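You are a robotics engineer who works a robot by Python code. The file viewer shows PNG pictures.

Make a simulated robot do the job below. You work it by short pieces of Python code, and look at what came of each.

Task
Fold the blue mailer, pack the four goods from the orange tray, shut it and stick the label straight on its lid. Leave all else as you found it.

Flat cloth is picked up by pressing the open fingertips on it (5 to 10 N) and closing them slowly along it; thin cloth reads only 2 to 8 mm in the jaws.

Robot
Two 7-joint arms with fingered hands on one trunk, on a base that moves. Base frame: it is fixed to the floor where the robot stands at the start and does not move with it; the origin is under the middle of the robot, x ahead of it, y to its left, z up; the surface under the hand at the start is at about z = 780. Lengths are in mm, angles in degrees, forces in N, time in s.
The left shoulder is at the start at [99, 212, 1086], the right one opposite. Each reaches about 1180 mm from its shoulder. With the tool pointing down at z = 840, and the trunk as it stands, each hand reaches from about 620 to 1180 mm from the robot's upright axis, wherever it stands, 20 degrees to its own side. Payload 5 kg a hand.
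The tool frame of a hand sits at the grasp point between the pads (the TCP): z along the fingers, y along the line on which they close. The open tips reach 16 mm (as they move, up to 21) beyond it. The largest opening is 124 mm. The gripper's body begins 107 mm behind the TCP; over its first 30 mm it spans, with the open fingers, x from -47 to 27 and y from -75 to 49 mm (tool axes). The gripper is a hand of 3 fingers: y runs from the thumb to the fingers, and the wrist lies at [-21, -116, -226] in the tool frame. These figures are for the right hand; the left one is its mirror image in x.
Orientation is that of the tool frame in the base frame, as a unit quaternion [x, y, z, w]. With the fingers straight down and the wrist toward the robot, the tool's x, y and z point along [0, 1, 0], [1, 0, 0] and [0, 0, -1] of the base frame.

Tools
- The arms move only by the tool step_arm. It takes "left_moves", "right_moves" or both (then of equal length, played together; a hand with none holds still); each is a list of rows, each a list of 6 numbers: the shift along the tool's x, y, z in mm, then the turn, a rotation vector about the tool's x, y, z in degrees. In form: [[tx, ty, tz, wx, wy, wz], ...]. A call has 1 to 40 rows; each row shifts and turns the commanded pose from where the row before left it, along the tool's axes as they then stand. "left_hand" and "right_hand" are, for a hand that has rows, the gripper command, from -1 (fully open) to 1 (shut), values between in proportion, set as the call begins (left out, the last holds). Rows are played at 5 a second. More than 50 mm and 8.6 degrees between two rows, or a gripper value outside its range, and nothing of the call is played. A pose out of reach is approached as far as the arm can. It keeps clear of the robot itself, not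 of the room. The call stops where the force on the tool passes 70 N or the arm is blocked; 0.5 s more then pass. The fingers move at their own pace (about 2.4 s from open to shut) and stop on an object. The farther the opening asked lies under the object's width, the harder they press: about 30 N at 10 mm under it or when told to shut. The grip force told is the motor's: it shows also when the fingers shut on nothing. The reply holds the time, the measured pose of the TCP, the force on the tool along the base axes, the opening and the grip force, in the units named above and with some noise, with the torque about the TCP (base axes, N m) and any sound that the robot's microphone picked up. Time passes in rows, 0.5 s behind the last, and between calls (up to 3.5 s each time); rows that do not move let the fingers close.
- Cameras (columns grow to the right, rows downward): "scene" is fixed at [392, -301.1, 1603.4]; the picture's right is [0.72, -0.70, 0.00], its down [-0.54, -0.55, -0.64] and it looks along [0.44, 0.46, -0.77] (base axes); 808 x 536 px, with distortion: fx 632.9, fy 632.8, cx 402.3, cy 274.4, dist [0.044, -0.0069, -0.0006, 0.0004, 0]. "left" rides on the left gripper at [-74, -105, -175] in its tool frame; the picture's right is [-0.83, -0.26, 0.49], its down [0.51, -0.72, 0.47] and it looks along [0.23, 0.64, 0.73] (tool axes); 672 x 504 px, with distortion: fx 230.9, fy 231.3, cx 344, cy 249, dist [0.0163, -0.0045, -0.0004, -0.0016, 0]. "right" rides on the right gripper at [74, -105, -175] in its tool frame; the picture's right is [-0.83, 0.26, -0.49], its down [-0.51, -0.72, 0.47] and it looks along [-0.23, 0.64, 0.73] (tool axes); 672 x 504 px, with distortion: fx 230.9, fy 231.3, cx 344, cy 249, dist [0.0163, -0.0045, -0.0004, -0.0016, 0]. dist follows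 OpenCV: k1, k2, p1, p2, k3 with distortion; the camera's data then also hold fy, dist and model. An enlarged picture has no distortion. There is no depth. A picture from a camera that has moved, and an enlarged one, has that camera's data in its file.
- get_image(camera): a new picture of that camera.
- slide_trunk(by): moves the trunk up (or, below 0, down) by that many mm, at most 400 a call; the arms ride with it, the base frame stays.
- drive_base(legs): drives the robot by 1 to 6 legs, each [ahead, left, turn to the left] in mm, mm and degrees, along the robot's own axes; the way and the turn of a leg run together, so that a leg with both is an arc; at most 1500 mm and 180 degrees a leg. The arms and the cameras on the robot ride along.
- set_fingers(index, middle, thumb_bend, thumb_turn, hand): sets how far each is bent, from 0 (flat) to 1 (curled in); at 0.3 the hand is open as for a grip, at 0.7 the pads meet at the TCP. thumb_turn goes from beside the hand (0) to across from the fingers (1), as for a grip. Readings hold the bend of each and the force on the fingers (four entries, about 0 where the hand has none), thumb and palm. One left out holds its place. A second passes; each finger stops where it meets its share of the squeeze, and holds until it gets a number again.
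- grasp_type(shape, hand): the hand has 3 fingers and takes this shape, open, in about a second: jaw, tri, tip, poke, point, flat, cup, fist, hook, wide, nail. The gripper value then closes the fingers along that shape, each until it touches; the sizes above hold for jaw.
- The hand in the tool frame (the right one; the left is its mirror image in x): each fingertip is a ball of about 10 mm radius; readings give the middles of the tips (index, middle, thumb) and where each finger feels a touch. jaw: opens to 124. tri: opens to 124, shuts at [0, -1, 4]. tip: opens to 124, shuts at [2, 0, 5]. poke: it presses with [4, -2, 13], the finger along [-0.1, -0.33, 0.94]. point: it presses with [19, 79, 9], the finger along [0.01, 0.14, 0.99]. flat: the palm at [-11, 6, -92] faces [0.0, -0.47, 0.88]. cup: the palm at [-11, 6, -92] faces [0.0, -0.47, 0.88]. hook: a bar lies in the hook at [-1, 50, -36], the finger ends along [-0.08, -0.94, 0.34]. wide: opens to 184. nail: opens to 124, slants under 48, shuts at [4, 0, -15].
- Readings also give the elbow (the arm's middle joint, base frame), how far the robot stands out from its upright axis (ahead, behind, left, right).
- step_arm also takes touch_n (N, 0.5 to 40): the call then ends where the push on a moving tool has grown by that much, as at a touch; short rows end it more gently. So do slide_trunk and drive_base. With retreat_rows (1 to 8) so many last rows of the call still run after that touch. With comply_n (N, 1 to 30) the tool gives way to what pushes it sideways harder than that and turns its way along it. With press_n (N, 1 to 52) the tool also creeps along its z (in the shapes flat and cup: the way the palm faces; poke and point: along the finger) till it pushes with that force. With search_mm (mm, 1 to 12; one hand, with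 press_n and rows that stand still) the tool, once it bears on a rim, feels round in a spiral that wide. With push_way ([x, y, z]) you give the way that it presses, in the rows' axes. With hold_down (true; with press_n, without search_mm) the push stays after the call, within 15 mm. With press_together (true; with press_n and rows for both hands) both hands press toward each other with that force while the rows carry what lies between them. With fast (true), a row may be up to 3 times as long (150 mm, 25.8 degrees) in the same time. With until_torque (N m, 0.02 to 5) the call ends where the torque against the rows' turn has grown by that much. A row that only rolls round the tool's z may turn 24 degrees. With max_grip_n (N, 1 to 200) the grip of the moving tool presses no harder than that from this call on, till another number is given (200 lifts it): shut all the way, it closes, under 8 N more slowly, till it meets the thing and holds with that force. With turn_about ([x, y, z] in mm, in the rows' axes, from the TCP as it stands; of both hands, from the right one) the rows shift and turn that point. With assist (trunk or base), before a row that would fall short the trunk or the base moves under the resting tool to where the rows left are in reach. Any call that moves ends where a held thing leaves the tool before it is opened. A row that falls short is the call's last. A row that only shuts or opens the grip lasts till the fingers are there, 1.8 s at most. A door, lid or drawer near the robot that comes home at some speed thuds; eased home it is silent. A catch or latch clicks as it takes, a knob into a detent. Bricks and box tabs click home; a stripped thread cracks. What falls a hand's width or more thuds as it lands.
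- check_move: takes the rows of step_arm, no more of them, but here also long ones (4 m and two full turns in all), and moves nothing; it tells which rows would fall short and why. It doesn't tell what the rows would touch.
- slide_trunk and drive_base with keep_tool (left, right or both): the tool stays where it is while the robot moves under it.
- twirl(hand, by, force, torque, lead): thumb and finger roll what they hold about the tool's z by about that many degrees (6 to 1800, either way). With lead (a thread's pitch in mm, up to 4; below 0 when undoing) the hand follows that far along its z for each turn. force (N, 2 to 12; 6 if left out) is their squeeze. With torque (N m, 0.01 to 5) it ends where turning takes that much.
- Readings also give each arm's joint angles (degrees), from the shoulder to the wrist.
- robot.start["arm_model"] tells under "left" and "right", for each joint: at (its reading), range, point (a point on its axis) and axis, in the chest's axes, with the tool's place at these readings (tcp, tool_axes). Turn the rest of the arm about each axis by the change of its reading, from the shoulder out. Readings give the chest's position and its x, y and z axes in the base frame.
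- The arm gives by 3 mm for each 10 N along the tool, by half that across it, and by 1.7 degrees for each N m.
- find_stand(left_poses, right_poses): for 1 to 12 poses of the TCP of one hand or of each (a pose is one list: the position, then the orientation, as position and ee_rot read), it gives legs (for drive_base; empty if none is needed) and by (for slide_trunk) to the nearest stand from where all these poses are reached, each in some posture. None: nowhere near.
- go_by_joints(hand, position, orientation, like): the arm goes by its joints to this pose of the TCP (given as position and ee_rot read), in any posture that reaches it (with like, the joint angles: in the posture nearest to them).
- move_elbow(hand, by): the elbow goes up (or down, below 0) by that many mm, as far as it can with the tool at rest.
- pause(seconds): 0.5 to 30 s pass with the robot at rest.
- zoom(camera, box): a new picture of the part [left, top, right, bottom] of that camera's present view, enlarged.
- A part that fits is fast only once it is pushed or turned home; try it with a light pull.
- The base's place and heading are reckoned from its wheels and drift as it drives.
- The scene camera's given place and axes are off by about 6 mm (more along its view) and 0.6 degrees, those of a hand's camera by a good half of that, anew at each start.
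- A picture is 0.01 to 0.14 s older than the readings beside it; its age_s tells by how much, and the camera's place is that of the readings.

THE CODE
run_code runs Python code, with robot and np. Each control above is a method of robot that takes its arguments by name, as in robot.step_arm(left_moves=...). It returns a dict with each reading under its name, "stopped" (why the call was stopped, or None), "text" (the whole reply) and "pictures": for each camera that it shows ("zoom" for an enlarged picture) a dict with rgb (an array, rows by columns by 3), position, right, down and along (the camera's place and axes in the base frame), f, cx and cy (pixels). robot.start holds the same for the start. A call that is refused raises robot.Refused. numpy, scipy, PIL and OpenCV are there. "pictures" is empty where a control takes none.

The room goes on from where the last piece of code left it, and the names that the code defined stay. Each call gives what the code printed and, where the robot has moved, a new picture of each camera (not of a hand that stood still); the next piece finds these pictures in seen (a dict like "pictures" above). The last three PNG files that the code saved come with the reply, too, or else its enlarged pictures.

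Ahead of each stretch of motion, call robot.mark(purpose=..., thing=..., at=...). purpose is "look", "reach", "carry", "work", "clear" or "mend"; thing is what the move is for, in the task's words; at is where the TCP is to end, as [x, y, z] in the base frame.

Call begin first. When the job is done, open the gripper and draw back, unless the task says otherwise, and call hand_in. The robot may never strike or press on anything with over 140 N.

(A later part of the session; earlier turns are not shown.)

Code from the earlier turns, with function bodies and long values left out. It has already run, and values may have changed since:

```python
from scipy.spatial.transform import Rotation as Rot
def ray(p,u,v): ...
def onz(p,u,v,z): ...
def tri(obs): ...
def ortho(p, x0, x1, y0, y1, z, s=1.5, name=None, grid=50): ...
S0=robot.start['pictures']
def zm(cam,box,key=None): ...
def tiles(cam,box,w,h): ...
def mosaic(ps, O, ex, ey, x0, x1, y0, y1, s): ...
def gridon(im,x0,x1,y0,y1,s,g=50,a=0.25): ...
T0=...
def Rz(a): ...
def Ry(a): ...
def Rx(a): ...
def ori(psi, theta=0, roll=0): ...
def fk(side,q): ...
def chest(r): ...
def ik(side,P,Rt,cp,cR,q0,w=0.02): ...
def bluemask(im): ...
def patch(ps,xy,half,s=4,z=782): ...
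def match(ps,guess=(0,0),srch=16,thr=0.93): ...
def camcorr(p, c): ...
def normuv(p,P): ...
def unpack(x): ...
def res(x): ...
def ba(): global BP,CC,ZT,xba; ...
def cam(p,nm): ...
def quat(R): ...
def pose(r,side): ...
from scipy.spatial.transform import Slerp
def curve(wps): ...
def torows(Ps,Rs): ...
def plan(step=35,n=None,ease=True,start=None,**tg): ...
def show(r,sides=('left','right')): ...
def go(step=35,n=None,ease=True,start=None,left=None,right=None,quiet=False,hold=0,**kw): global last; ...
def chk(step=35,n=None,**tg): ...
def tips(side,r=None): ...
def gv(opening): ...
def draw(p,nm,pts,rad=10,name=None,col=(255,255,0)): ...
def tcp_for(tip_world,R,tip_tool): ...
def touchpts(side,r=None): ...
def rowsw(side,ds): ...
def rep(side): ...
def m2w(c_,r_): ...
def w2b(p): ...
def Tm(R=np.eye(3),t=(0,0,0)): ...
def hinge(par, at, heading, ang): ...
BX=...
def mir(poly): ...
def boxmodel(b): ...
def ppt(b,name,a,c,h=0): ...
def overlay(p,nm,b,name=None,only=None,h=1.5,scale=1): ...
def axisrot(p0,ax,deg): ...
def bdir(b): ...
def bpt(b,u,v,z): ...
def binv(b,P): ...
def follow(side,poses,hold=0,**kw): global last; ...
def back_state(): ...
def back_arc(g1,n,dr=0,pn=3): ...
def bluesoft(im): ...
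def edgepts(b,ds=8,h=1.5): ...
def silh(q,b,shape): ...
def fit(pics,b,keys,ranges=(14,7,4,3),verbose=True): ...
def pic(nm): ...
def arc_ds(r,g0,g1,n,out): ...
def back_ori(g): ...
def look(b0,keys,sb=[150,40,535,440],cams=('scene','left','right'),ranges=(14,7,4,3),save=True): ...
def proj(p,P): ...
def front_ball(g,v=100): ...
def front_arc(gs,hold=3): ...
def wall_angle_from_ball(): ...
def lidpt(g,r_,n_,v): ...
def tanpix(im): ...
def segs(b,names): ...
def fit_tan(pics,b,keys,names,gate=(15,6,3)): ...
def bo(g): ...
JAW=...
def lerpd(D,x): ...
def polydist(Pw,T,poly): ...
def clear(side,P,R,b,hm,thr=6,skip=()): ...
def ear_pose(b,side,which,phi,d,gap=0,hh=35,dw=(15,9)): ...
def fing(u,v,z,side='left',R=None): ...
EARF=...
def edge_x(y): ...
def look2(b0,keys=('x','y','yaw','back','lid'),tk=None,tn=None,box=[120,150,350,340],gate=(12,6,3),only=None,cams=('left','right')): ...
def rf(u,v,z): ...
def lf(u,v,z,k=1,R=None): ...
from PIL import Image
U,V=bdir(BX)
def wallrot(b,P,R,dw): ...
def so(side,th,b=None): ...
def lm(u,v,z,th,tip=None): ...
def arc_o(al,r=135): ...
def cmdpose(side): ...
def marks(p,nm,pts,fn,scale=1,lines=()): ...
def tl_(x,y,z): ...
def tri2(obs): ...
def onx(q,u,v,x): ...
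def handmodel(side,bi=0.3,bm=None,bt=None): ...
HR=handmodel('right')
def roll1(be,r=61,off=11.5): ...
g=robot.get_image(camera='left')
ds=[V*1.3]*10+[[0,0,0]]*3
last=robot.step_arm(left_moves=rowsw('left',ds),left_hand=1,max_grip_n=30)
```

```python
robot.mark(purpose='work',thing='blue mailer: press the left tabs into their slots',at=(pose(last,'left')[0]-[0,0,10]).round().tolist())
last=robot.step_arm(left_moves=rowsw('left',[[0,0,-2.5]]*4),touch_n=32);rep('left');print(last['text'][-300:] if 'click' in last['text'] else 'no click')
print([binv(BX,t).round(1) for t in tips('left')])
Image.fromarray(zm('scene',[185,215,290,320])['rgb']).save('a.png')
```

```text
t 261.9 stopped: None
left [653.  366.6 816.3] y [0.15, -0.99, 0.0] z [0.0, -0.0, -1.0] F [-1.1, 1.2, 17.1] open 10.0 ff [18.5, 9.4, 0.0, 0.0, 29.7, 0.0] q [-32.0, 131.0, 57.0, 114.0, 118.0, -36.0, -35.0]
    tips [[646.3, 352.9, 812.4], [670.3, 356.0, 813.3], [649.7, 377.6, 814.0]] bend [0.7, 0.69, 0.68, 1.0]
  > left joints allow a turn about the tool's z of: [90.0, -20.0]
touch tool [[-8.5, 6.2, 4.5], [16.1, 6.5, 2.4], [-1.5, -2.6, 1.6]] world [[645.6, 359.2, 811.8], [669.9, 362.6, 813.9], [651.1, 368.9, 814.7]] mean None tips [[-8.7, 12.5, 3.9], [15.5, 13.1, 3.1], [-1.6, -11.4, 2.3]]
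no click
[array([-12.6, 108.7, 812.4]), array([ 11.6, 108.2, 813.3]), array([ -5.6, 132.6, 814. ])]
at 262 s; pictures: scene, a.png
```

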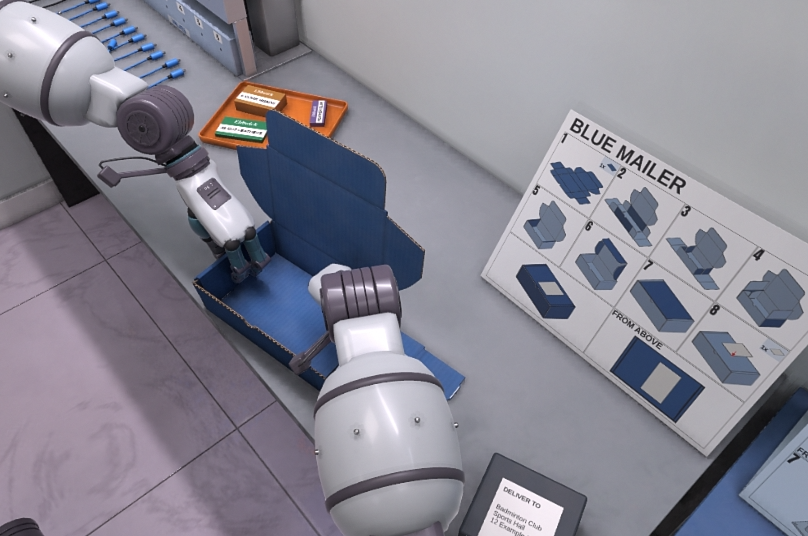

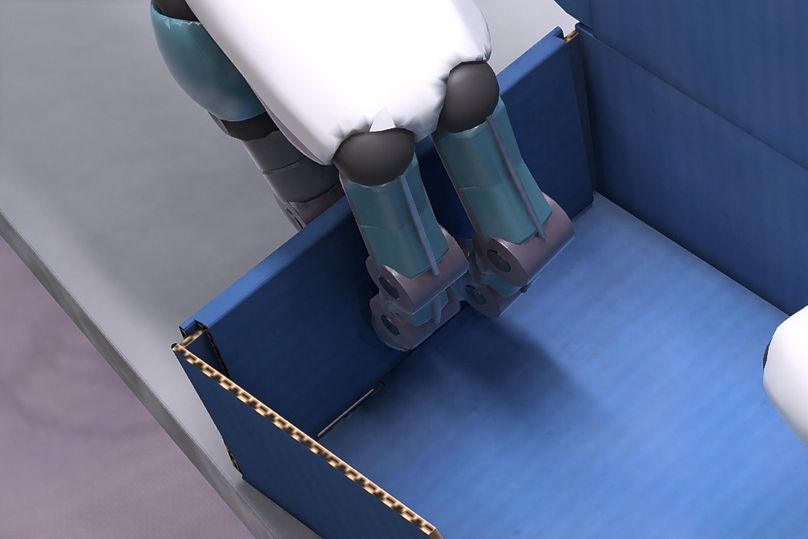

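```python
bb=dict(BX,oL=90,r1L=90,r2L=90,eFL=90,eBL=90)
p=zm('scene',[190,268,250,308]);Image.fromarray(p['rgb']).save('a.png')
overlay(p,'scene',bb,'b.png',only=['base','oL','rimL','iL'])
p=zm('right',[270,90,380,180]);Image.fromarray(p['rgb']).save('c.png')
print(last['text'])
```

```text
clock: 261.9
left_position: [653.0, 366.6, 816.3]
left_ee_rot: [0.997, 0.077, 0.001, 0.001]
left_contact_force: [-1.1, 1.2, 17.1]
left_ft_torque: [-0.08, 0.01, -0.01]
left_opening: 10.0
left_finger_force: 29.7
left_shape: jaw
left_bend: [0.7, 0.69, 0.68, 1.0]
left_finger forces: [18.5, 9.4, 0.0, 0.0, 29.7, 0.0]
left_fingertips: [[-8.7, 12.5, 3.9], [15.5, 13.1, 3.1], [-1.6, -11.4, 2.3]]
left_touch: [[-8.5, 6.2, 4.5], [16.1, 6.5, 2.4], [-1.5, -2.6, 1.6]]
left_joint angles: [-32.1, 131.1, 57.1, 114.3, 118.3, -36.4, -34.8]
left_elbow: [418.6, 823.5, 1189.1]
right_position: [722.6, 153.0, 800.7]
right_ee_rot: [0.119, 0.983, -0.016, 0.14]
right_contact_force: [0.9, -1.3, 25.6]
right_still pressing with: 24
right_ft_torque: [0.16, 0.17, -0.05]
right_opening: 0.0
right_finger_force: 15.8
right_shape: jaw
right_bend: [0.71, 0.71, 0.68, 1.0]
right_finger forces: [37.9, 2.4, 0.1, 0.0, 18.7, 0.0]
right_fingertips: [[8.1, 2.1, 4.1], [-16.0, 6.6, 3.4], [-0.8, -15.0, 4.2]]
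right_touch: [[11.0, 0.8, 11.3], [-15.7, -2.1, 3.6], [0.0, -7.2, 3.7]]
right_joint angles: [101.3, 52.9, -66.6, 114.2, 76.7, -58.8, -24.1]
right_elbow: [389.4, -301.3, 961.9]
left joints allow a turn about the tool's z of: [90.0, -20.0]
trunk travel left (down, up): [-272.0, 291.0]
robot x, y, heading: [-1.8, 270.9, 0.0]
stands out: [758.0, 300.0, 645.0, 663.0]
chest position: [79.4, 273.6, 1095.4]
chest axes: [[0.8075, 0.0013, -0.5898], [-0.0017, 1.0, -0.0002], [0.5898, 0.0012, 0.8075]]
at 262 s; pictures: a.png, b.png, c.png
```

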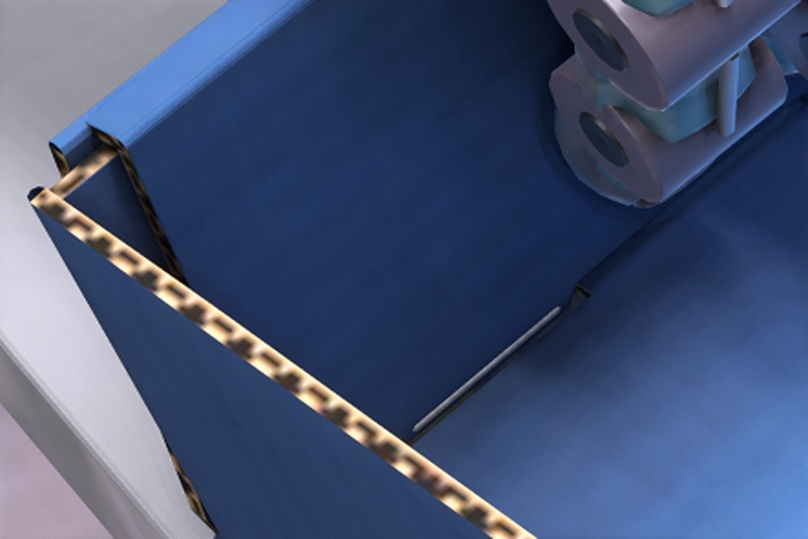

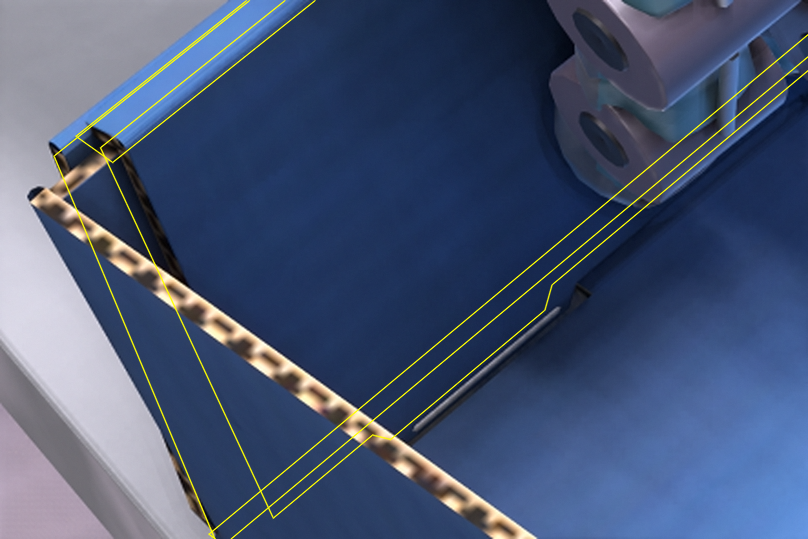

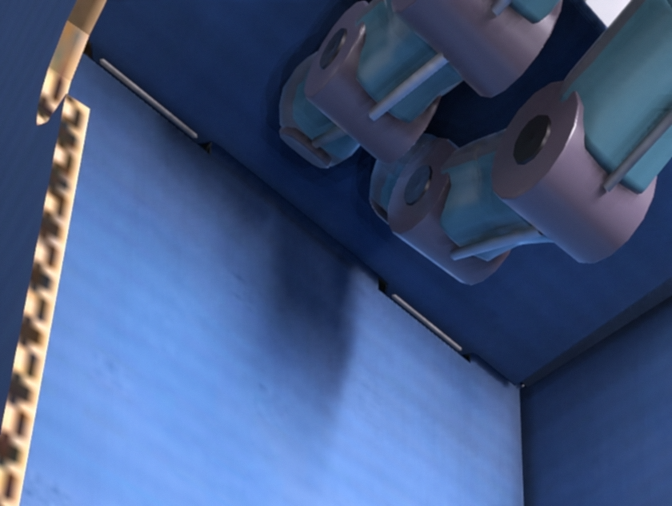

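```python
last=robot.step_arm(left_moves=[[0]*6]*8,press_n=42);rep('left');print([l for l in last['text'].split('\n') if 'click' in l or 'sound' in l])
print([binv(BX,t).round(1) for t in tips('left')])
Image.fromarray(zm('scene',[190,268,250,308])['rgb']).save('a.png');Image.fromarray(zm('right',[270,90,380,180])['rgb']).save('c.png')
```

```text
t 263.9 stopped: None
left [652.  364.2 807.3] y [0.15, -0.99, 0.0] z [0.01, -0.0, -1.0] F [-2.8, 2.2, 35.6] open 11.5 ff [21.0, 9.4, 0.0, 0.0, 33.8, 0.0] q [-33.0, 131.0, 57.0, 114.0, 118.0, -35.0, -35.0]
    tips [[644.4, 351.3, 804.7], [668.2, 353.7, 805.2], [648.7, 375.2, 804.9]] bend [0.7, 0.7, 0.67, 1.0]
  > left joints allow a turn about the tool's z of: [90.0, -10.0]
  > heard: click, click
touch tool [[-8.8, 4.9, 2.7], [14.8, 5.4, 1.6], [-0.4, -3.1, 1.6]] world [[644.1, 358.0, 804.6], [667.5, 361.1, 805.8], [651.1, 367.2, 805.7]] mean [-2.23, 3.21, 34.26] tips [[-9.5, 11.6, 2.6], [14.4, 12.9, 2.3], [-1.6, -11.4, 2.3]]
['heard: click, click']
[array([-14.7, 107.4, 804.7]), array([  9.2, 106.2, 805.2]), array([ -6.9, 130.4, 804.9])]
at 264 s; pictures: scene, left, a.png, c.png
```

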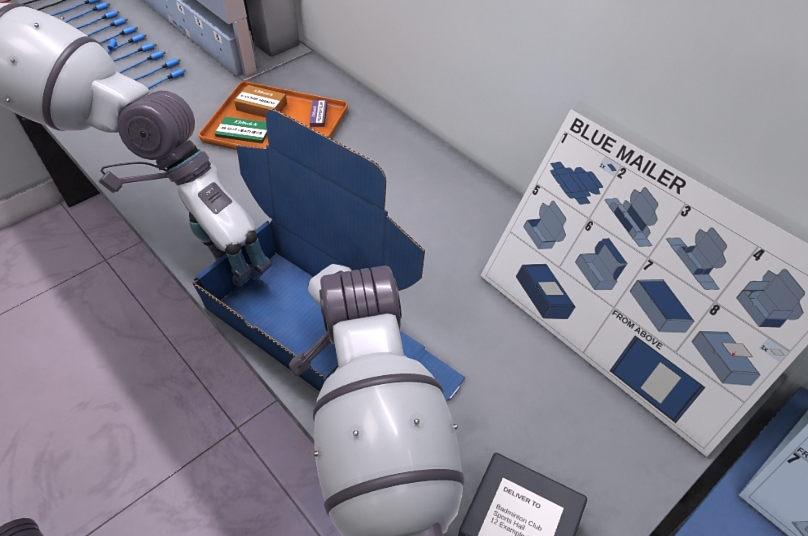

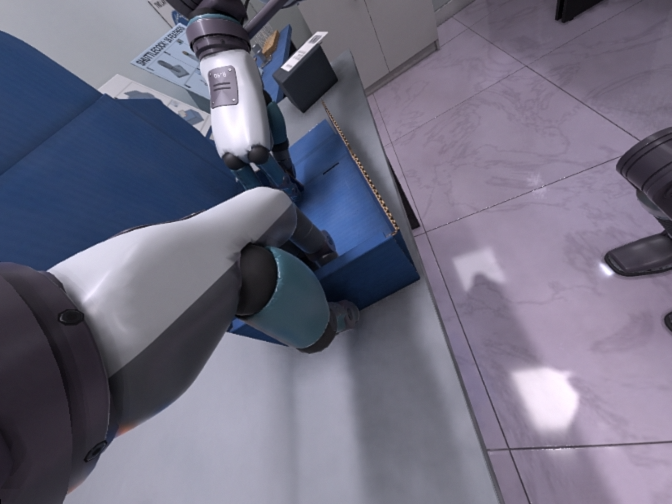

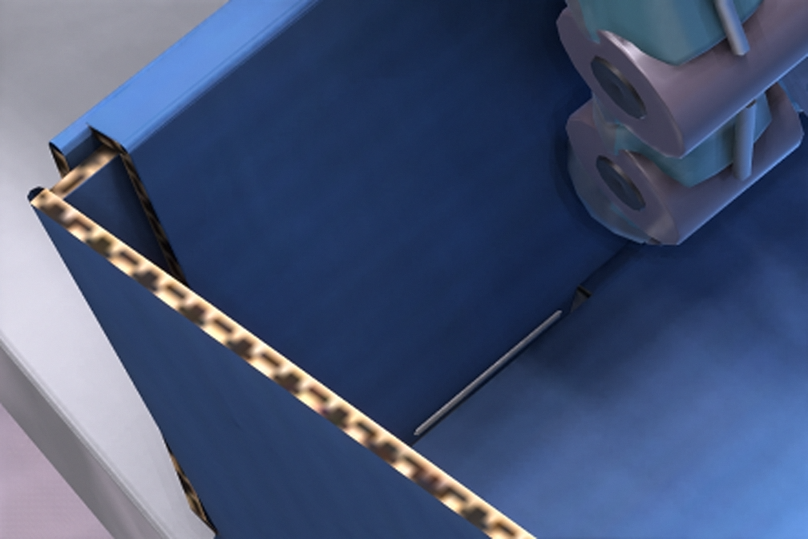

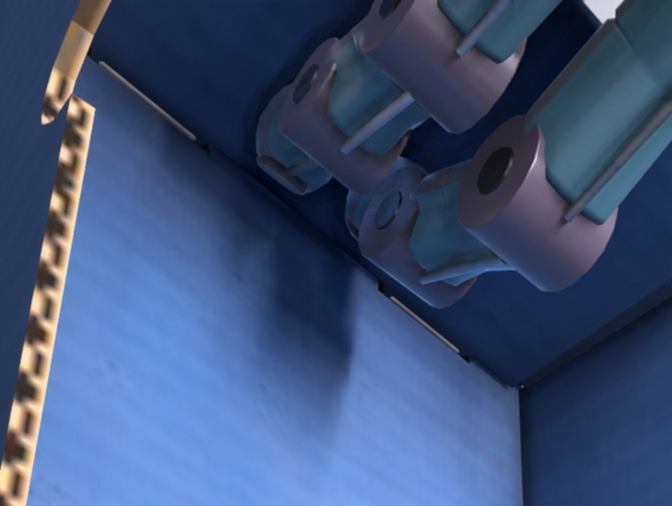

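```python
pS=zm('scene',[450,430,609,536]);Image.fromarray(pS['rgb']).save('a.png')
pL=zm('left',[260,20,360,100]);Image.fromarray(pL['rgb']).save('b.png')
print([k for k in T0] if isinstance(T0,dict) else type(T0), S0.keys() if isinstance(S0,dict) else type(S0))
print(robot.start['pictures'].keys())
```

```text
['scene', 'right', 'left'] dict_keys(['scene', 'right', 'left'])
dict_keys(['scene', 'right', 'left'])
at 264 s; pictures: a.png, b.png
```

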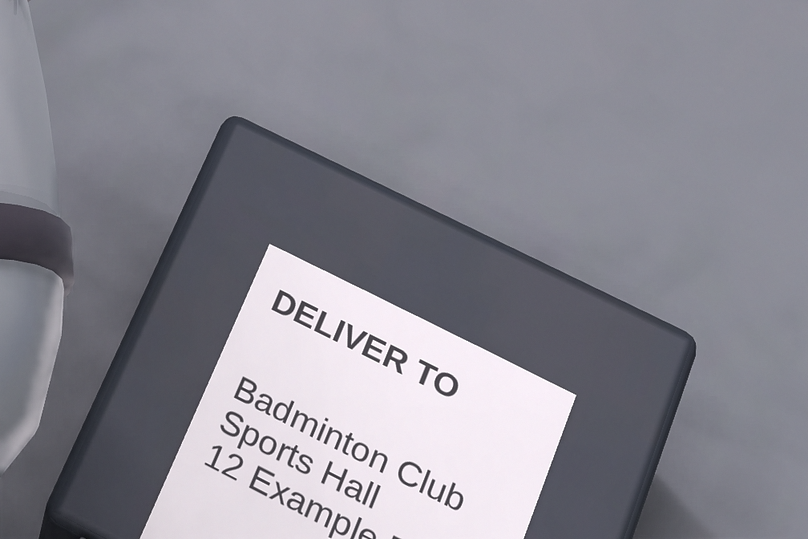

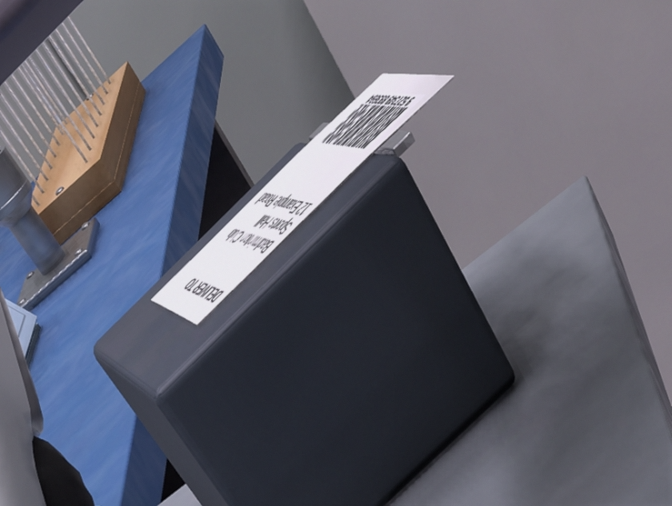

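```python
qS=cam(pS,'scene');qL_=cam(pL,'left')
LB={}
for nm,obs in (('labTL',[(qS,269,244),(qL_,198,324)]),('labTR',[(qS,576,395),(qL_,151,299)]),('blkTL',[(qS,232,117),(qL_,158,394)]),('blkTR',[(qS,696,340),(qL_,94,350)])):
    X,e=tri(obs);LB[nm]=X;print(nm,X.round(1),e)
zt=(LB['labTL'][2]+LB['labTR'][2])/2
for nm,uv in (('labBL',(454,75)),('labBR',(383,73)),('blkBL',(402,157)),('plate',(415,140))): print(nm,onz(qL_,*uv,zt).round(1))
print('foot',onz(qL_,513,380,780).round(1),'table corner',onz(qL_,587,178,780).round(1), 'scene blkBL',onz(qS,45,515,zt).round(1))
```

```text
labTL [ 683.  -166.4  854.1] [array([-1.2,  1.8]), array([-1.5,  0.4])]
labTR [ 706.9 -239.   854.2] [array([-1.2,  2. ]), array([-1.4,  0.3])]
blkTL [ 701.6 -139.   852.2] [array([-1.3,  2. ]), array([-1.7,  0.4])]
blkTR [ 738.7 -250.5  851.7] [array([-1.2,  2.1]), array([-1.4,  0.3])]
labBL [ 574.6 -197.9  854.2]
labBR [ 597.8 -268.9  854.2]
blkBL [ 598.5 -160.3  854.2]
plate [ 592.9 -166.1  854.2]
foot [ 601.1 -172.2  780. ] table corner [ 548.9 -302.   780. ] scene blkBL [ 599.  -172.2  854.2]
at 264 s; pictures: none, as the robot has not moved
```

```python
BX.update(oL=90,r1L=90,r2L=90,eFL=90,eBL=90)
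b=look2(dict(BX),keys=('x','y','yaw','back'),tk=('front',),box=[160,190,420,400]);BX.update(x=b['x'],y=b['y'],yaw=b['yaw'],back=b['back'],front=b['front'])
st={'right':cmdpose('right'),'left':cmdpose('left')}
print(st['left'][0].round(1),pose(last,'left')[0],st['right'][0].round(1),pose(last,'right')[0])
P,R=pose(last,'right');Rh=so('right',0)
sl=Slerp([0,1],Rot.from_matrix([R,Rh]))
Pe0,_,_=ear_pose(BX,'right','F',0,63,gap=7,hh=35,dw=(0,0))
wr=[(P+[0,0,6],R),(bpt(BX,22,-118,830),sl(0.3).as_matrix()),(bpt(BX,-20,-170,882),sl(0.7).as_matrix()),(Pe0+[0,0,62]-U*4,Rh),(Pe0+[0,0,20]-U*4,Rh),(Pe0,Rh)]
f,L=curve([st['right']]+wr);n=16;t=np.linspace(0,1,n+1);Ps,Rs=f(0.55*t+0.45*(3*t*t-2*t**3))
for i,(P,R) in enumerate(zip(Ps,Rs)):
    bd=max(0.3,0.7-0.034*i);print(i,binv(BX,P).round(),clear('right',P,R,dict(BX,eBR=max(80,109-7*i)),handmodel('right',bd),thr=6))
for phi,d in EARF:
    P,R,bb=ear_pose(BX,'right','F',phi,d,hh=35,dw=(8,2));print(phi,binv(BX,P+R@JAW['right'][0]).round(),clear('right',P,R,dict(bb,eBR=80),HR,thr=5))
print(robot.check_move(**plan(35,16,True,st,right=wr))['text'])
```

```text
{'x': '674.4±0.1', 'y': '248.7±0.2', 'yaw': '8.5±0.0', 'back': '84.1±0.1'} n 608 med 0.72
tan {'front': 86.2} [349, 332, 258] 0.69
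[652.3 366.5 789.1] [652.  364.2 807.3] [721.8 150.6 787.6] [722.3 152.8 800.7]
0 [  32. -104.  788.] {'base': ('indextip', -10.0), 'eBR': ('middletip', -1.1), 'oR': ('thumb0', -1.9), 'table': ('indextip', -9.7)}
1 [  33. -102.  802.] {'base': ('indextip', 1.7), 'eBR': ('thumbtip', -4.2), 'table': ('indextip', 4.7)}
2 [  32. -103.  813.] {'eBR': ('thumbtip', -3.8)}
3 [  27. -111.  823.] {'eBR': ('thumbtip', 2.1)}
4 [  20. -121.  834.] {}
5 [  10. -134.  852.] {}
6 [  -3. -150.  871.] {}
7 [ -17. -167.  882.] {}
8 [ -36. -186.  882.] {}
9 [ -61. -208.  882.] {}
10 [ -86. -230.  882.] {}
11 [-106. -247.  882.] {}
12 [-117. -255.  882.] {}
13 [-118. -256.  876.] {}
14 [-118. -256.  852.] {}
15 [-117. -256.  834.] {}
16 [-114. -256.  820.] {'eFR': ('middle1', 4.6)}
0 [-113. -185.  818.] {'eFR': ('middle1', -0.1)}
12 [-100. -185.  818.] {'eFR': ('middle1', -1.2)}
26 [ -85. -183.  818.] {'eFR': ('middle0', -2.7)}
40 [ -71. -177.  817.] {'eFR': ('middle0', -4.0)}
54 [ -58. -168.  817.] {'eFR': ('middle0', -5.2)}
68 [ -50. -156.  819.] {'eFR': ('middle0', -6.3)}
80 [ -45. -144.  820.] {'eFR': ('middle0', -6.8)}
90 [ -43. -134.  822.] {'eFR': ('middle0', -6.9)}
101 [ -34. -124.  820.] {'eFR': ('middle0', -3.4)}
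113 [ -33. -113.  820.] {'eFR': ('indextip', -0.2)}
125 [ -34. -102.  821.] {'eFR': ('indextip', -0.0)}
137 [-37. -91. 821.] {'eFR': ('indextip', 0.1)}
147 [-42. -83. 820.] {'eFR': ('indextip', 0.2)}
155 [-48. -77. 820.] {'eFR': ('indextip', 0.3)}
every row is in reach
right fingertips at the last pose, as now bent (base frame): [[592.0, -20.0, 816.0], [615.0, -13.0, 817.0], [603.0, -36.0, 816.0]]
at 264 s; pictures: scene, a.png, b.png, c.png
```

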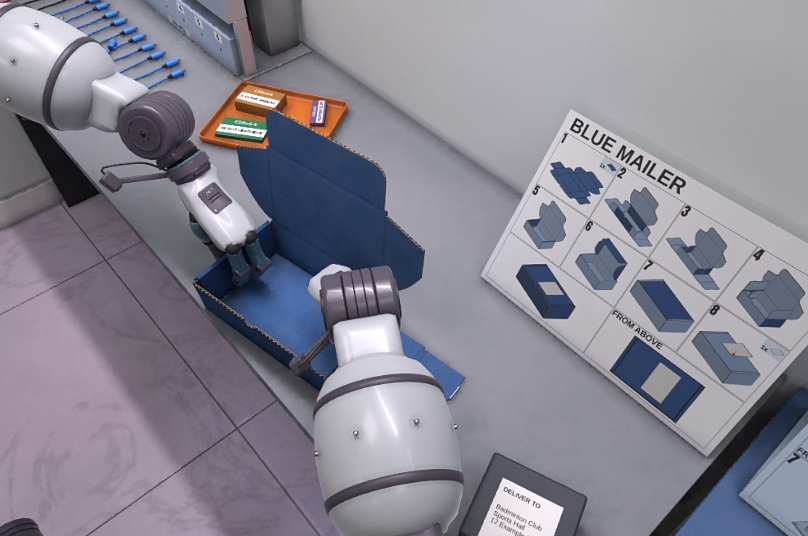

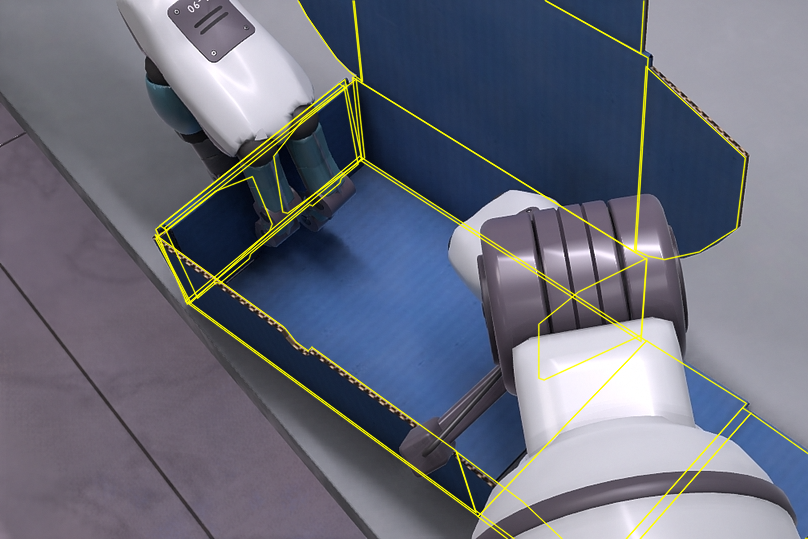

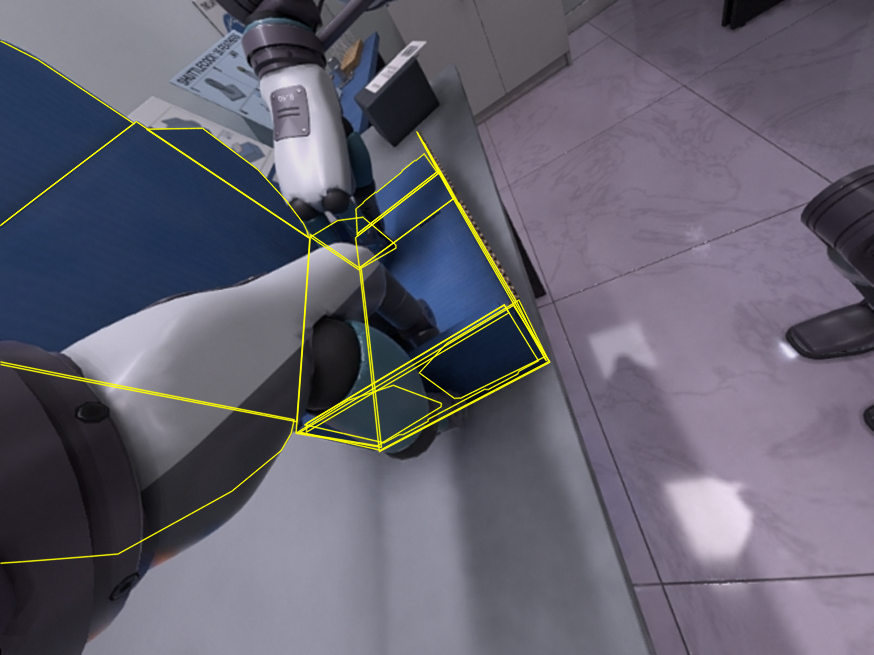

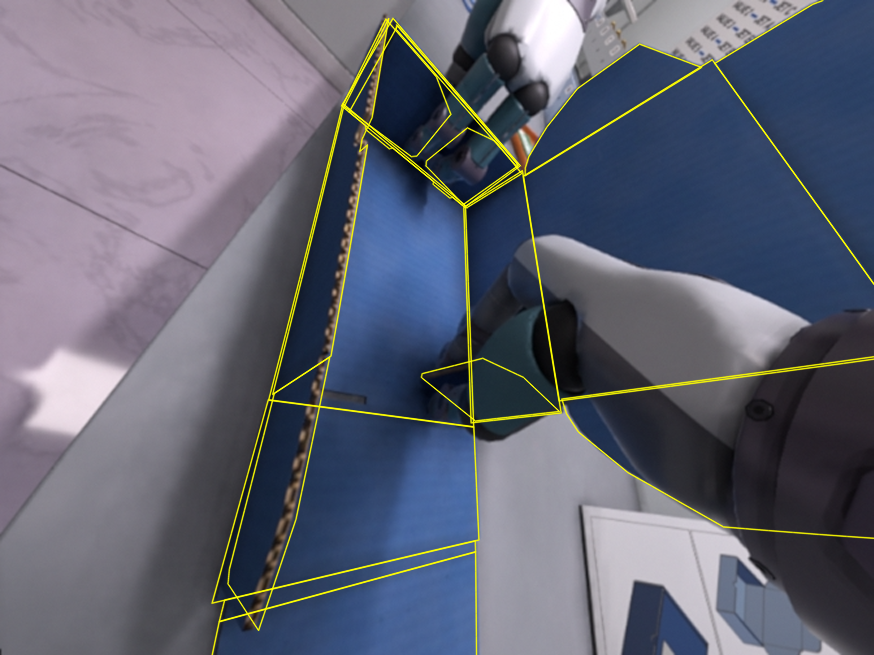

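```python
mv=plan(35,16,True,st,right=wr);mv['right_moves']=[[0]*6]+mv['right_moves']
robot.mark(purpose='reach',thing='blue mailer: right front ear',at=Pe0.round().tolist())
last=robot.step_arm(**mv,right_hand=-1,max_grip_n=30);show(last)
b=look2(dict(BX,eBR=82),keys=('x','y','yaw','back'),tk=('eBR',),box=[160,190,440,440]);print(b)
print([binv(b,t).round(1) for t in tips('right')])
```

```text
t 272.5 stopped: None
left [653.5 363.4 805.5] y [0.16, -0.99, 0.0] z [0.01, -0.0, -1.0] F [-0.6, 1.7, 31.5] open 11.5 ff [23.6, 7.7, 0.0, 0.0, 32.7, 0.1] q [-32.0, 131.0, 57.0, 114.0, 118.0, -35.0, -35.0]
    tips [[646.0, 350.4, 802.9], [670.0, 353.7, 804.1], [650.1, 374.4, 803.1]] bend [0.7, 0.7, 0.67, 1.0]
right [599.9 -22.3 820.3] y [-0.15, 0.99, -0.0] z [0.0, 0.0, -1.0] F [0.2, 0.0, -0.2] open 116.9 ff [0.1, 0.0, 0.0, 0.1, 0.0, 0.0] q [98.0, 71.0, -61.0, 112.0, 115.0, -77.0, -62.0]
    tips [[582.1, 47.0, 816.6], [605.1, 51.1, 815.6], [610.7, -93.3, 817.4]] bend [0.31, 0.3, 0.33, 0.97]
  > right joints allow a turn about the tool's z of: [200.0, -130.0]
{'x': '680.3±0.1', 'y': '248.7±0.2', 'yaw': '11.0±0.1', 'back': '84.0±0.1'} n 706 med 0.72
tan {'eBR': 85.1} [72, 0, 0] 0.45
{'x': 680.2666705624493, 'y': 248.70774389522722, 'yaw': 11.040607635647168, 'front': 86.1660085368513, 'back': 84.02253644348558, 'lid': 0, 'tuck': 0, 'dL': 2, 'dR': 0, 'eFL': 90, 'eFR': 0, 'eBL': 90, 'eBR': 85.0592276574696, 'oL': 90, 'oR': 0, 'r1L': 90, 'r2L': 90, 'r1R': 0, 'r2R': 0}
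[array([-135. , -179.1,  816.6]), array([-111.6, -179.6,  815.6]), array([-133.8, -322.3,  817.4])]
at 273 s; pictures: scene, right, a.png, b.png, c.png
```

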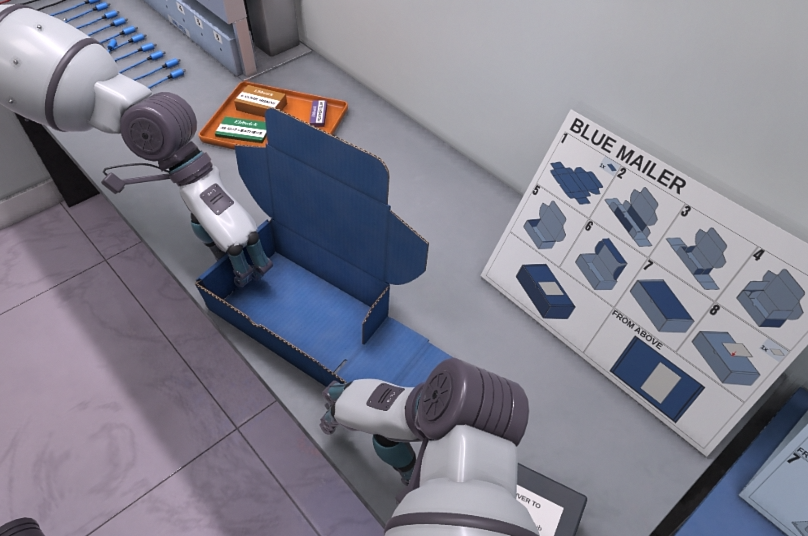

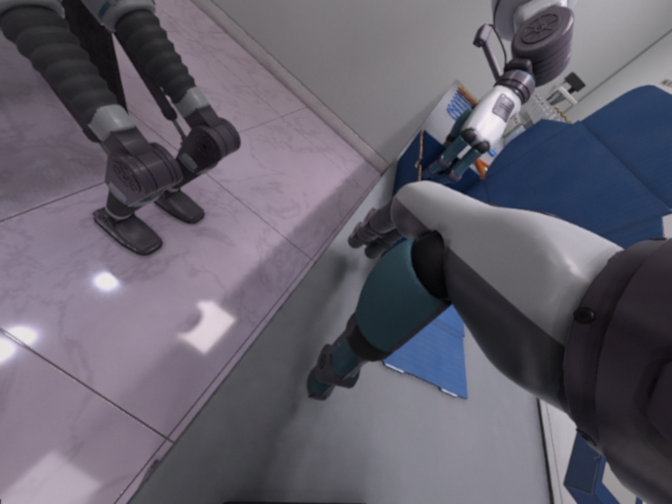

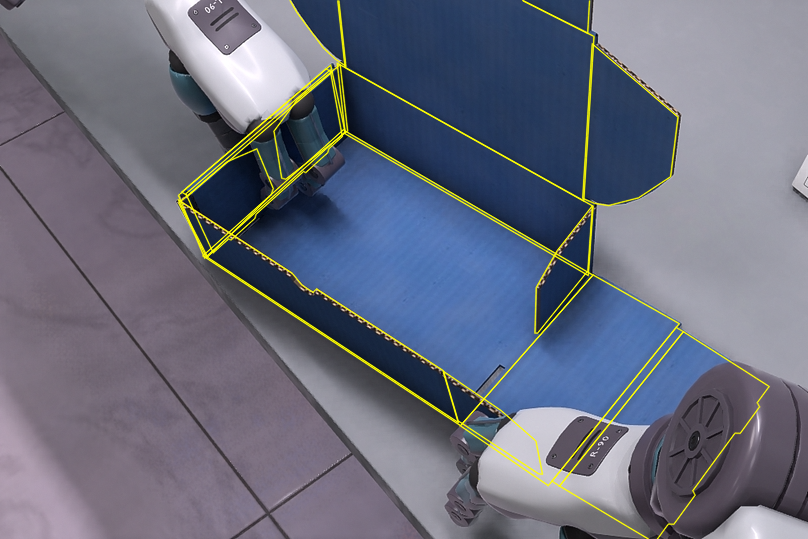

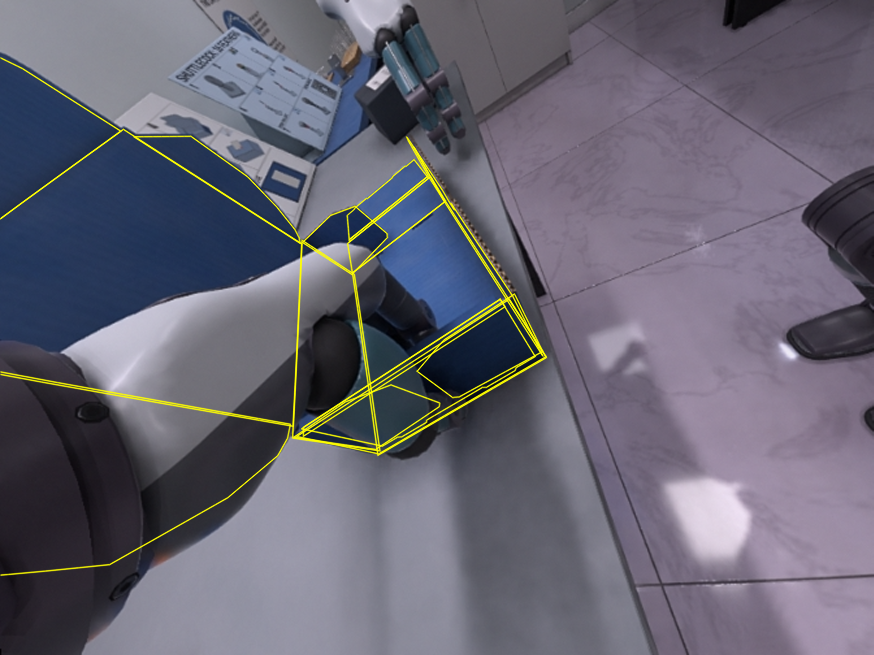

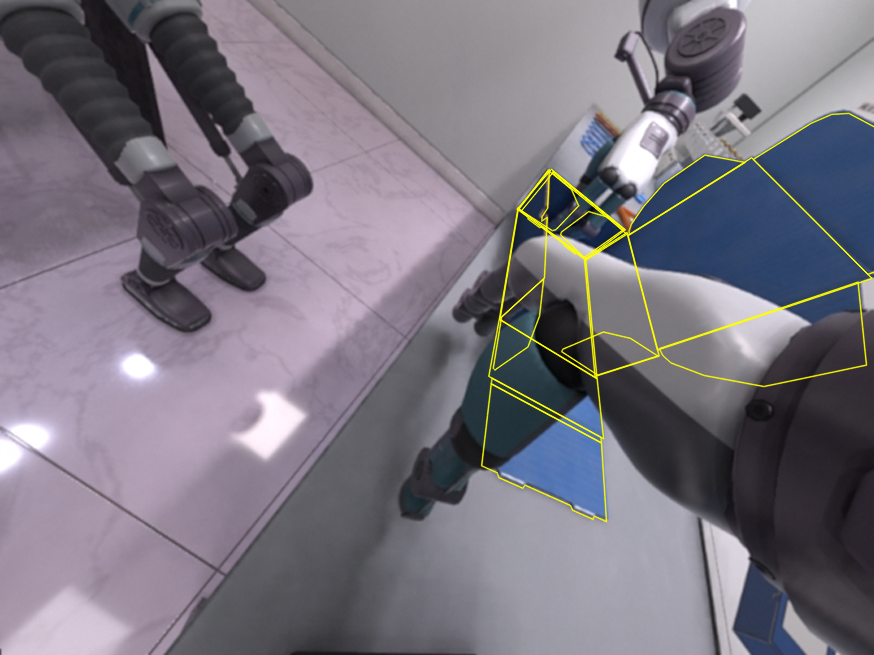

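```python
BX.update(x=b['x'],y=b['y'],yaw=b['yaw'],back=84,front=85.5,eBR=84);U,V=bdir(BX)
ps=[ear_pose(BX,'right','F',phi,d,hh=35,dw=(5,1))[:2] for phi,d in EARF]
robot.mark(purpose='work',thing='blue mailer: fold the right front ear in',at=ps[-1][0].round().tolist())
last=follow('right',ps,hold=3,touch_n=6);rep('right')
b=look2(dict(BX,eFR=155),keys=('x','y','yaw','back'),tk=('front',),box=[160,190,440,440]);print(b)
print([binv(b,t).round(1) for t in tips('right')])
```

```text
t 281.3 stopped: None
right [671.9  96.  824.3] y [-0.19, 0.98, -0.0] z [-0.0, -0.0, -1.0] F [1.2, 0.2, -1.0] open 121.4 ff [0.9, 0.2, 0.0, 0.0, 0.0, 0.0] q [103.0, 53.0, -63.0, 104.0, 108.0, -79.0, -55.0]
    tips [[652.9, 151.4, 817.2], [673.9, 169.5, 819.4], [685.8, 25.6, 821.5]] bend [0.38, 0.3, 0.3, 0.97]
  > right joints allow a turn about the tool's z of: [200.0, -140.0]
touch tool [[18.7, 63.2, -11.8], None, None] world [[641.5, 154.5, 836.1]] mean [0.6, 0.05, 0.58] tips [[8.0, 58.0, 7.0], [-16.0, 71.8, 4.7], [-0.2, -71.8, 2.9]]
{'x': '680.3±0.1', 'y': '249.0±0.2', 'yaw': '10.9±0.0', 'back': '84.0±0.1'} n 643 med 0.66
tan {'front': 85.7} [328, 383, 264] 0.79
{'x': 680.265400697101, 'y': 248.97508957613374, 'yaw': 10.85151473563607, 'front': 85.66403802577491, 'back': 83.97928050651524, 'lid': 0, 'tuck': 0, 'dL': 2, 'dR': 0, 'eFL': 90, 'eFR': 155, 'eBL': 90, 'eBR': 84, 'oL': 90, 'oR': 0, 'r1L': 90, 'r2L': 90, 'r1R': 0, 'r2R': 0}
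[array([-45.2, -90.7, 817.2]), array([-21.2, -76.8, 819.4]), array([ -36.6, -220.5,  821.5])]
at 281 s; pictures: scene, right, a.png, b.png, c.png
```

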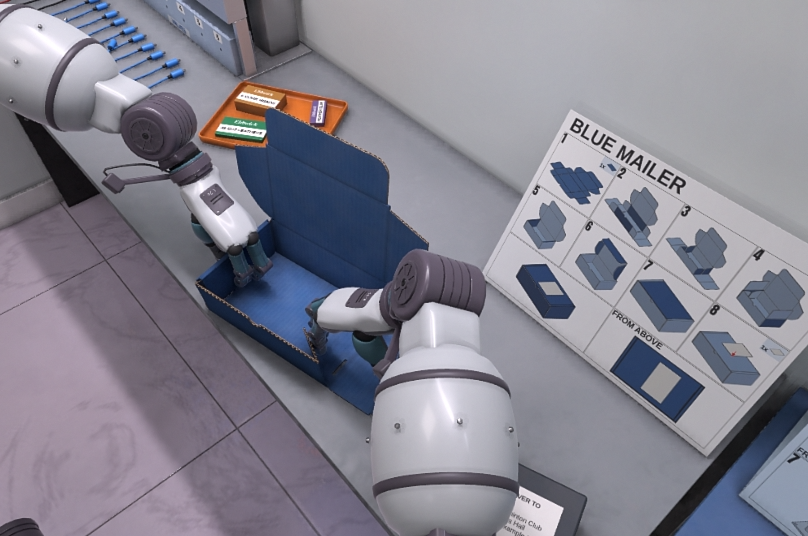

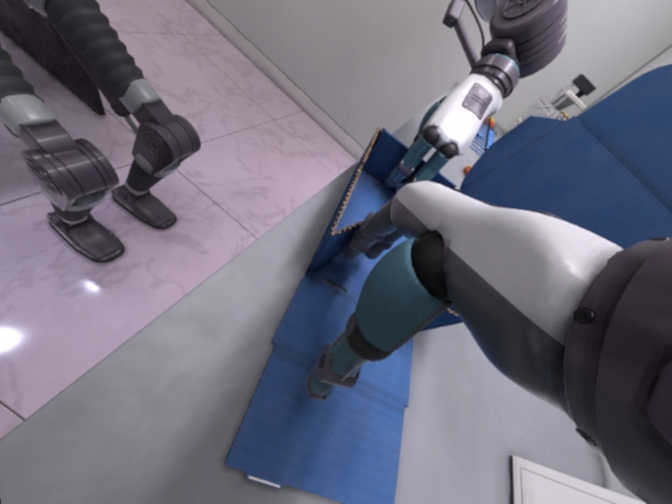

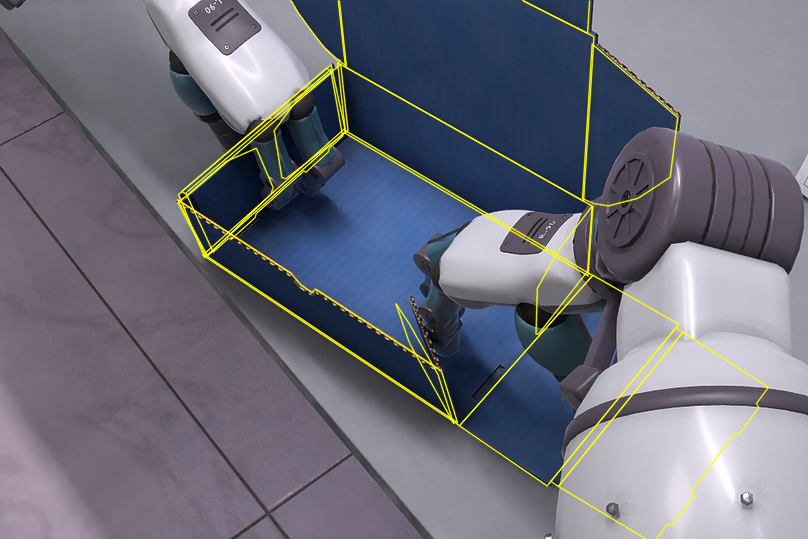

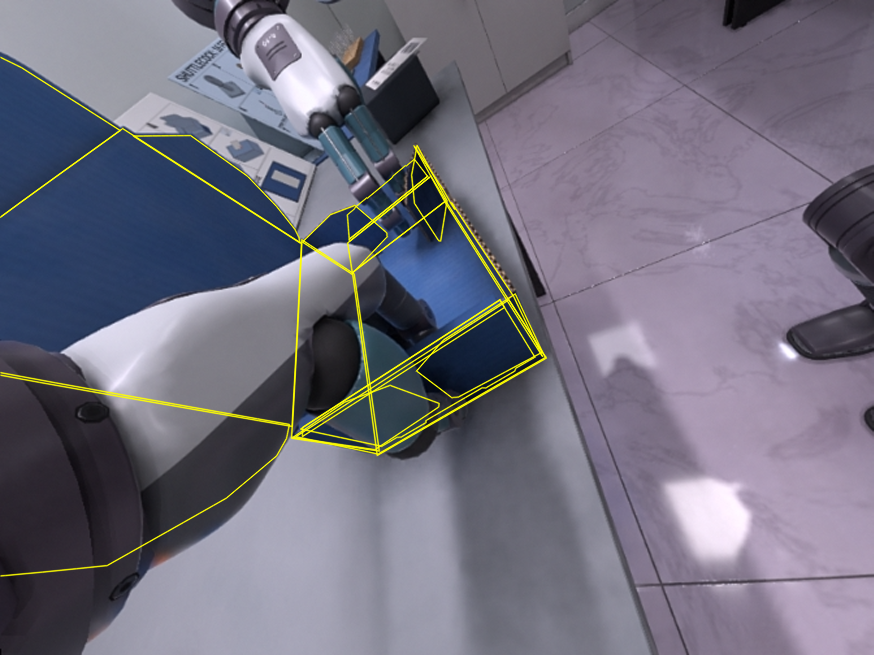

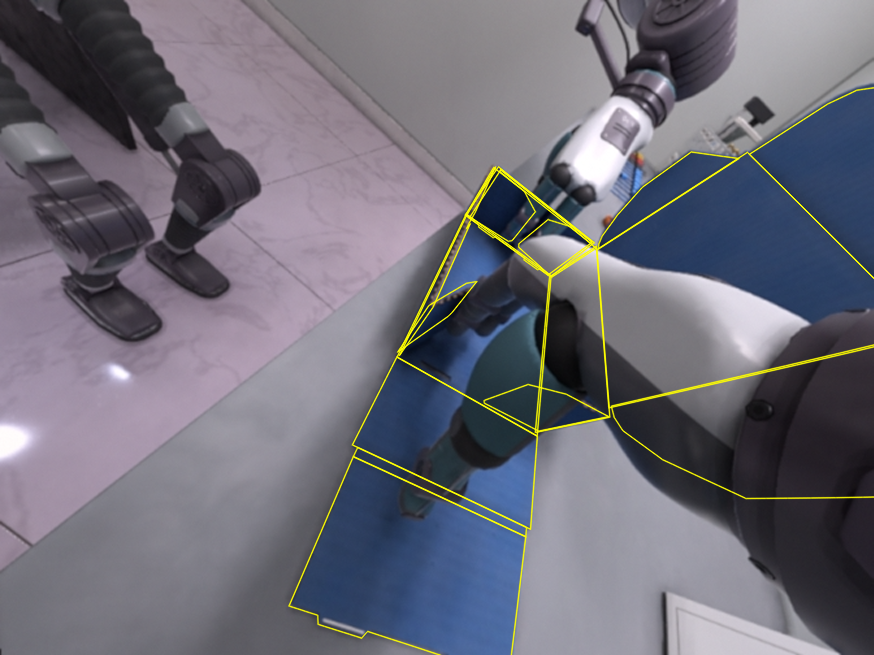

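```python
BX.update(x=b['x'],y=b['y'],yaw=b['yaw'],eFR=78)
B2=dict(BX,x=662,y=292,yaw=-11)
DIPR=np.array([-16,78,-14.])
def rm(u,v,z,th,tip=None,b=None):
    b=b or BX;R=so('right',th,b);return tcp_for(bpt(b,u,-v,z),R,JAW['right'][1] if tip is None else tip),R
def carry(P,R,b0,b1,s=1.0):
    # hand pose that takes the box from b0 toward b1
    Q=Rz((b1['yaw']-b0['yaw'])*s);p1=bpt(b1,*binv(b0,P));return P+(p1-P)*s,Q@R
# dispenser + label as points
c0=np.array([600,-172.]);e1=np.array([101.6,33.]);e2=np.array([37.1,-111.5])
DP=np.array([[*(c0+e1*a+e2*c),z] for a in np.linspace(0,1,8) for c in np.linspace(0,1,8) for z in (785,820,853)]+[[*(np.array([574.6,-201])+np.array([23.6,-72])*c+e1*a),854] for c in np.linspace(0,1,6) for a in (0,0.15)])
def dispclear(P,R,hm,el=None):
    Pw=P+hm[1]@R.T;rad=hm[2];nm=list(hm[0])
    if el is not None:
        W=P+R@[-21,-116,-226];F=np.array([W+(el-W)*t for t in np.linspace(0,1,12)]);Pw=np.r_[Pw,F];rad=np.r_[rad,np.linspace(75,60,12)];nm+=['forearm']*12
    d=np.linalg.norm(Pw[:,None]-DP,axis=2).min(1)-rad;return nm[d.argmin()],round(d.min())
def tabclear(P,R,hm):
    Pw=P+hm[1]@R.T;dx=edge_x(Pw[:,1])-Pw[:,0];dz=Pw[:,2]-780
    dt=np.hypot(np.maximum(dx,0),np.maximum(dz,0))-hm[2];return hm[0][dt.argmin()],round(dt.min(),1)
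print('corner',ppt(B2,'iR',73.7,-70.7).round(),ppt(B2,'iR',73.7,70.7).round())
P,R=pose(last,'right')
wr=[(P+U*8+[0,0,35],R),(P+U*8-V*25+[0,0,64],R),rm(-45,230,885,12,DIPR,B2),rm(-72,305,835,25,DIPR,B2),rm(-68,302,780,30,DIPR,B2)]
wn=[rm(-63,274,754,30,DIPR,B2),rm(-63,266,798,30,DIPR,B2),rm(-50,*arc_o(35),24,DIPR,B2),rm(-10,*arc_o(65),8,DIPR,B2),rm(6,*roll1(3),0,DIPR,B2)]
cp,cR=chest(last);q=np.array(last['right_joint angles'])
for P_,R_ in wr+wn:
    q,e,el=ik('right',P_,R_,cp,cR,q);print(P_.round(),q.round(),round(e,1),el.round(),dispclear(P_,R_,HR,el),tabclear(P_,R_,HR))
st={'left':cmdpose('left')};Pl,Rl=pose(last,'left');Pl0=np.r_[st['left'][0][:2],Pl[2]-0.5];Rl0=st['left'][1]
wl=[(Pl0,Rl0),carry(Pl0,Rl0,BX,B2)]
print(st['left'][0].round(1),Pl,wl[-1][0].round(1))
print(robot.check_move(**plan(30,None,True,st,left=wl,right=wr))['text'])
chk(right=wr+wn[:3],step=45)
```

```text
corner [539.  31. 782.] [678.   4. 782.]
[680.  98. 859.] [111.  54. -69. 103. 113. -78. -55.] 0.0 [ 399. -305. 1013.] ('forearm', 129) ('middletip', np.float64(64.2))
[685.  73. 888.] [114.  55. -70. 101. 116. -81. -56.] 0.0 [ 393. -313. 1031.] ('thumbtip', 135) ('middletip', np.float64(93.2))
[544.   6. 855.] [ 52.  71. -10. 125. 111. -68. -43.] 0.0 [ 176. -390.  939.] ('thumb1', 113) ('thumbtip', np.float64(54.8))
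[505. -54. 789.] [ 22.  58.  18. 120. 117. -74. -62.] 0.0 [  69. -351.  838.] ('wristtip', 55) ('middletip', np.float64(35.7))
[510. -48. 729.] [ 21.  52.  15. 115. 116. -75. -69.] 0.0 [  57. -320.  794.] ('forearm', 25) ('middle0', np.float64(14.3))
[521. -21. 703.] [ 24.  50.   9. 115. 113. -73. -70.] 0.0 [  68. -309.  779.] ('forearm', 7) ('middle0', np.float64(5.1))
[522. -13. 747.] [ 26.  51.  11. 118. 114. -73. -64.] 0.0 [  79. -317.  788.] ('forearm', 8) ('middletip', np.float64(4.4))
[539.   3. 805.] [ 35.  58.   5. 122. 112. -70. -54.] 0.0 [ 127. -348.  834.] ('forearm', 48) ('thumb0', np.float64(22.8))
[586.  35. 874.] [ 78.  69. -34. 122. 108. -69. -37.] 0.0 [ 245. -380.  964.] ('thumb0', 128) ('thumbtip', np.float64(72.3))
[612.  87. 905.] [107.  64. -61. 120. 104. -71. -26.] 0.0 [ 329. -354. 1021.] ('thumbtip', 177) ('middletip', np.float64(109.9))
[651.9 366.2 788.9] [653.5 363.4 805.1] [679.3 411.4 804.6]
every row is in reach
left fingertips at the last pose, as now bent (base frame): [[668.0, 402.0, 802.0], [691.0, 397.0, 803.0], [681.0, 423.0, 803.0]]
right fingertips at the last pose, as now bent (base frame): [[512.0, 9.0, 750.0], [538.0, 15.0, 759.0], [498.0, -106.0, 689.0]]
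every row is in reach
right fingertips at the last pose, as now bent (base frame): [[541.0, 62.0, 821.0], [566.0, 69.0, 828.0], [526.0, -58.0, 772.0]]
at 281 s; pictures: scene
```

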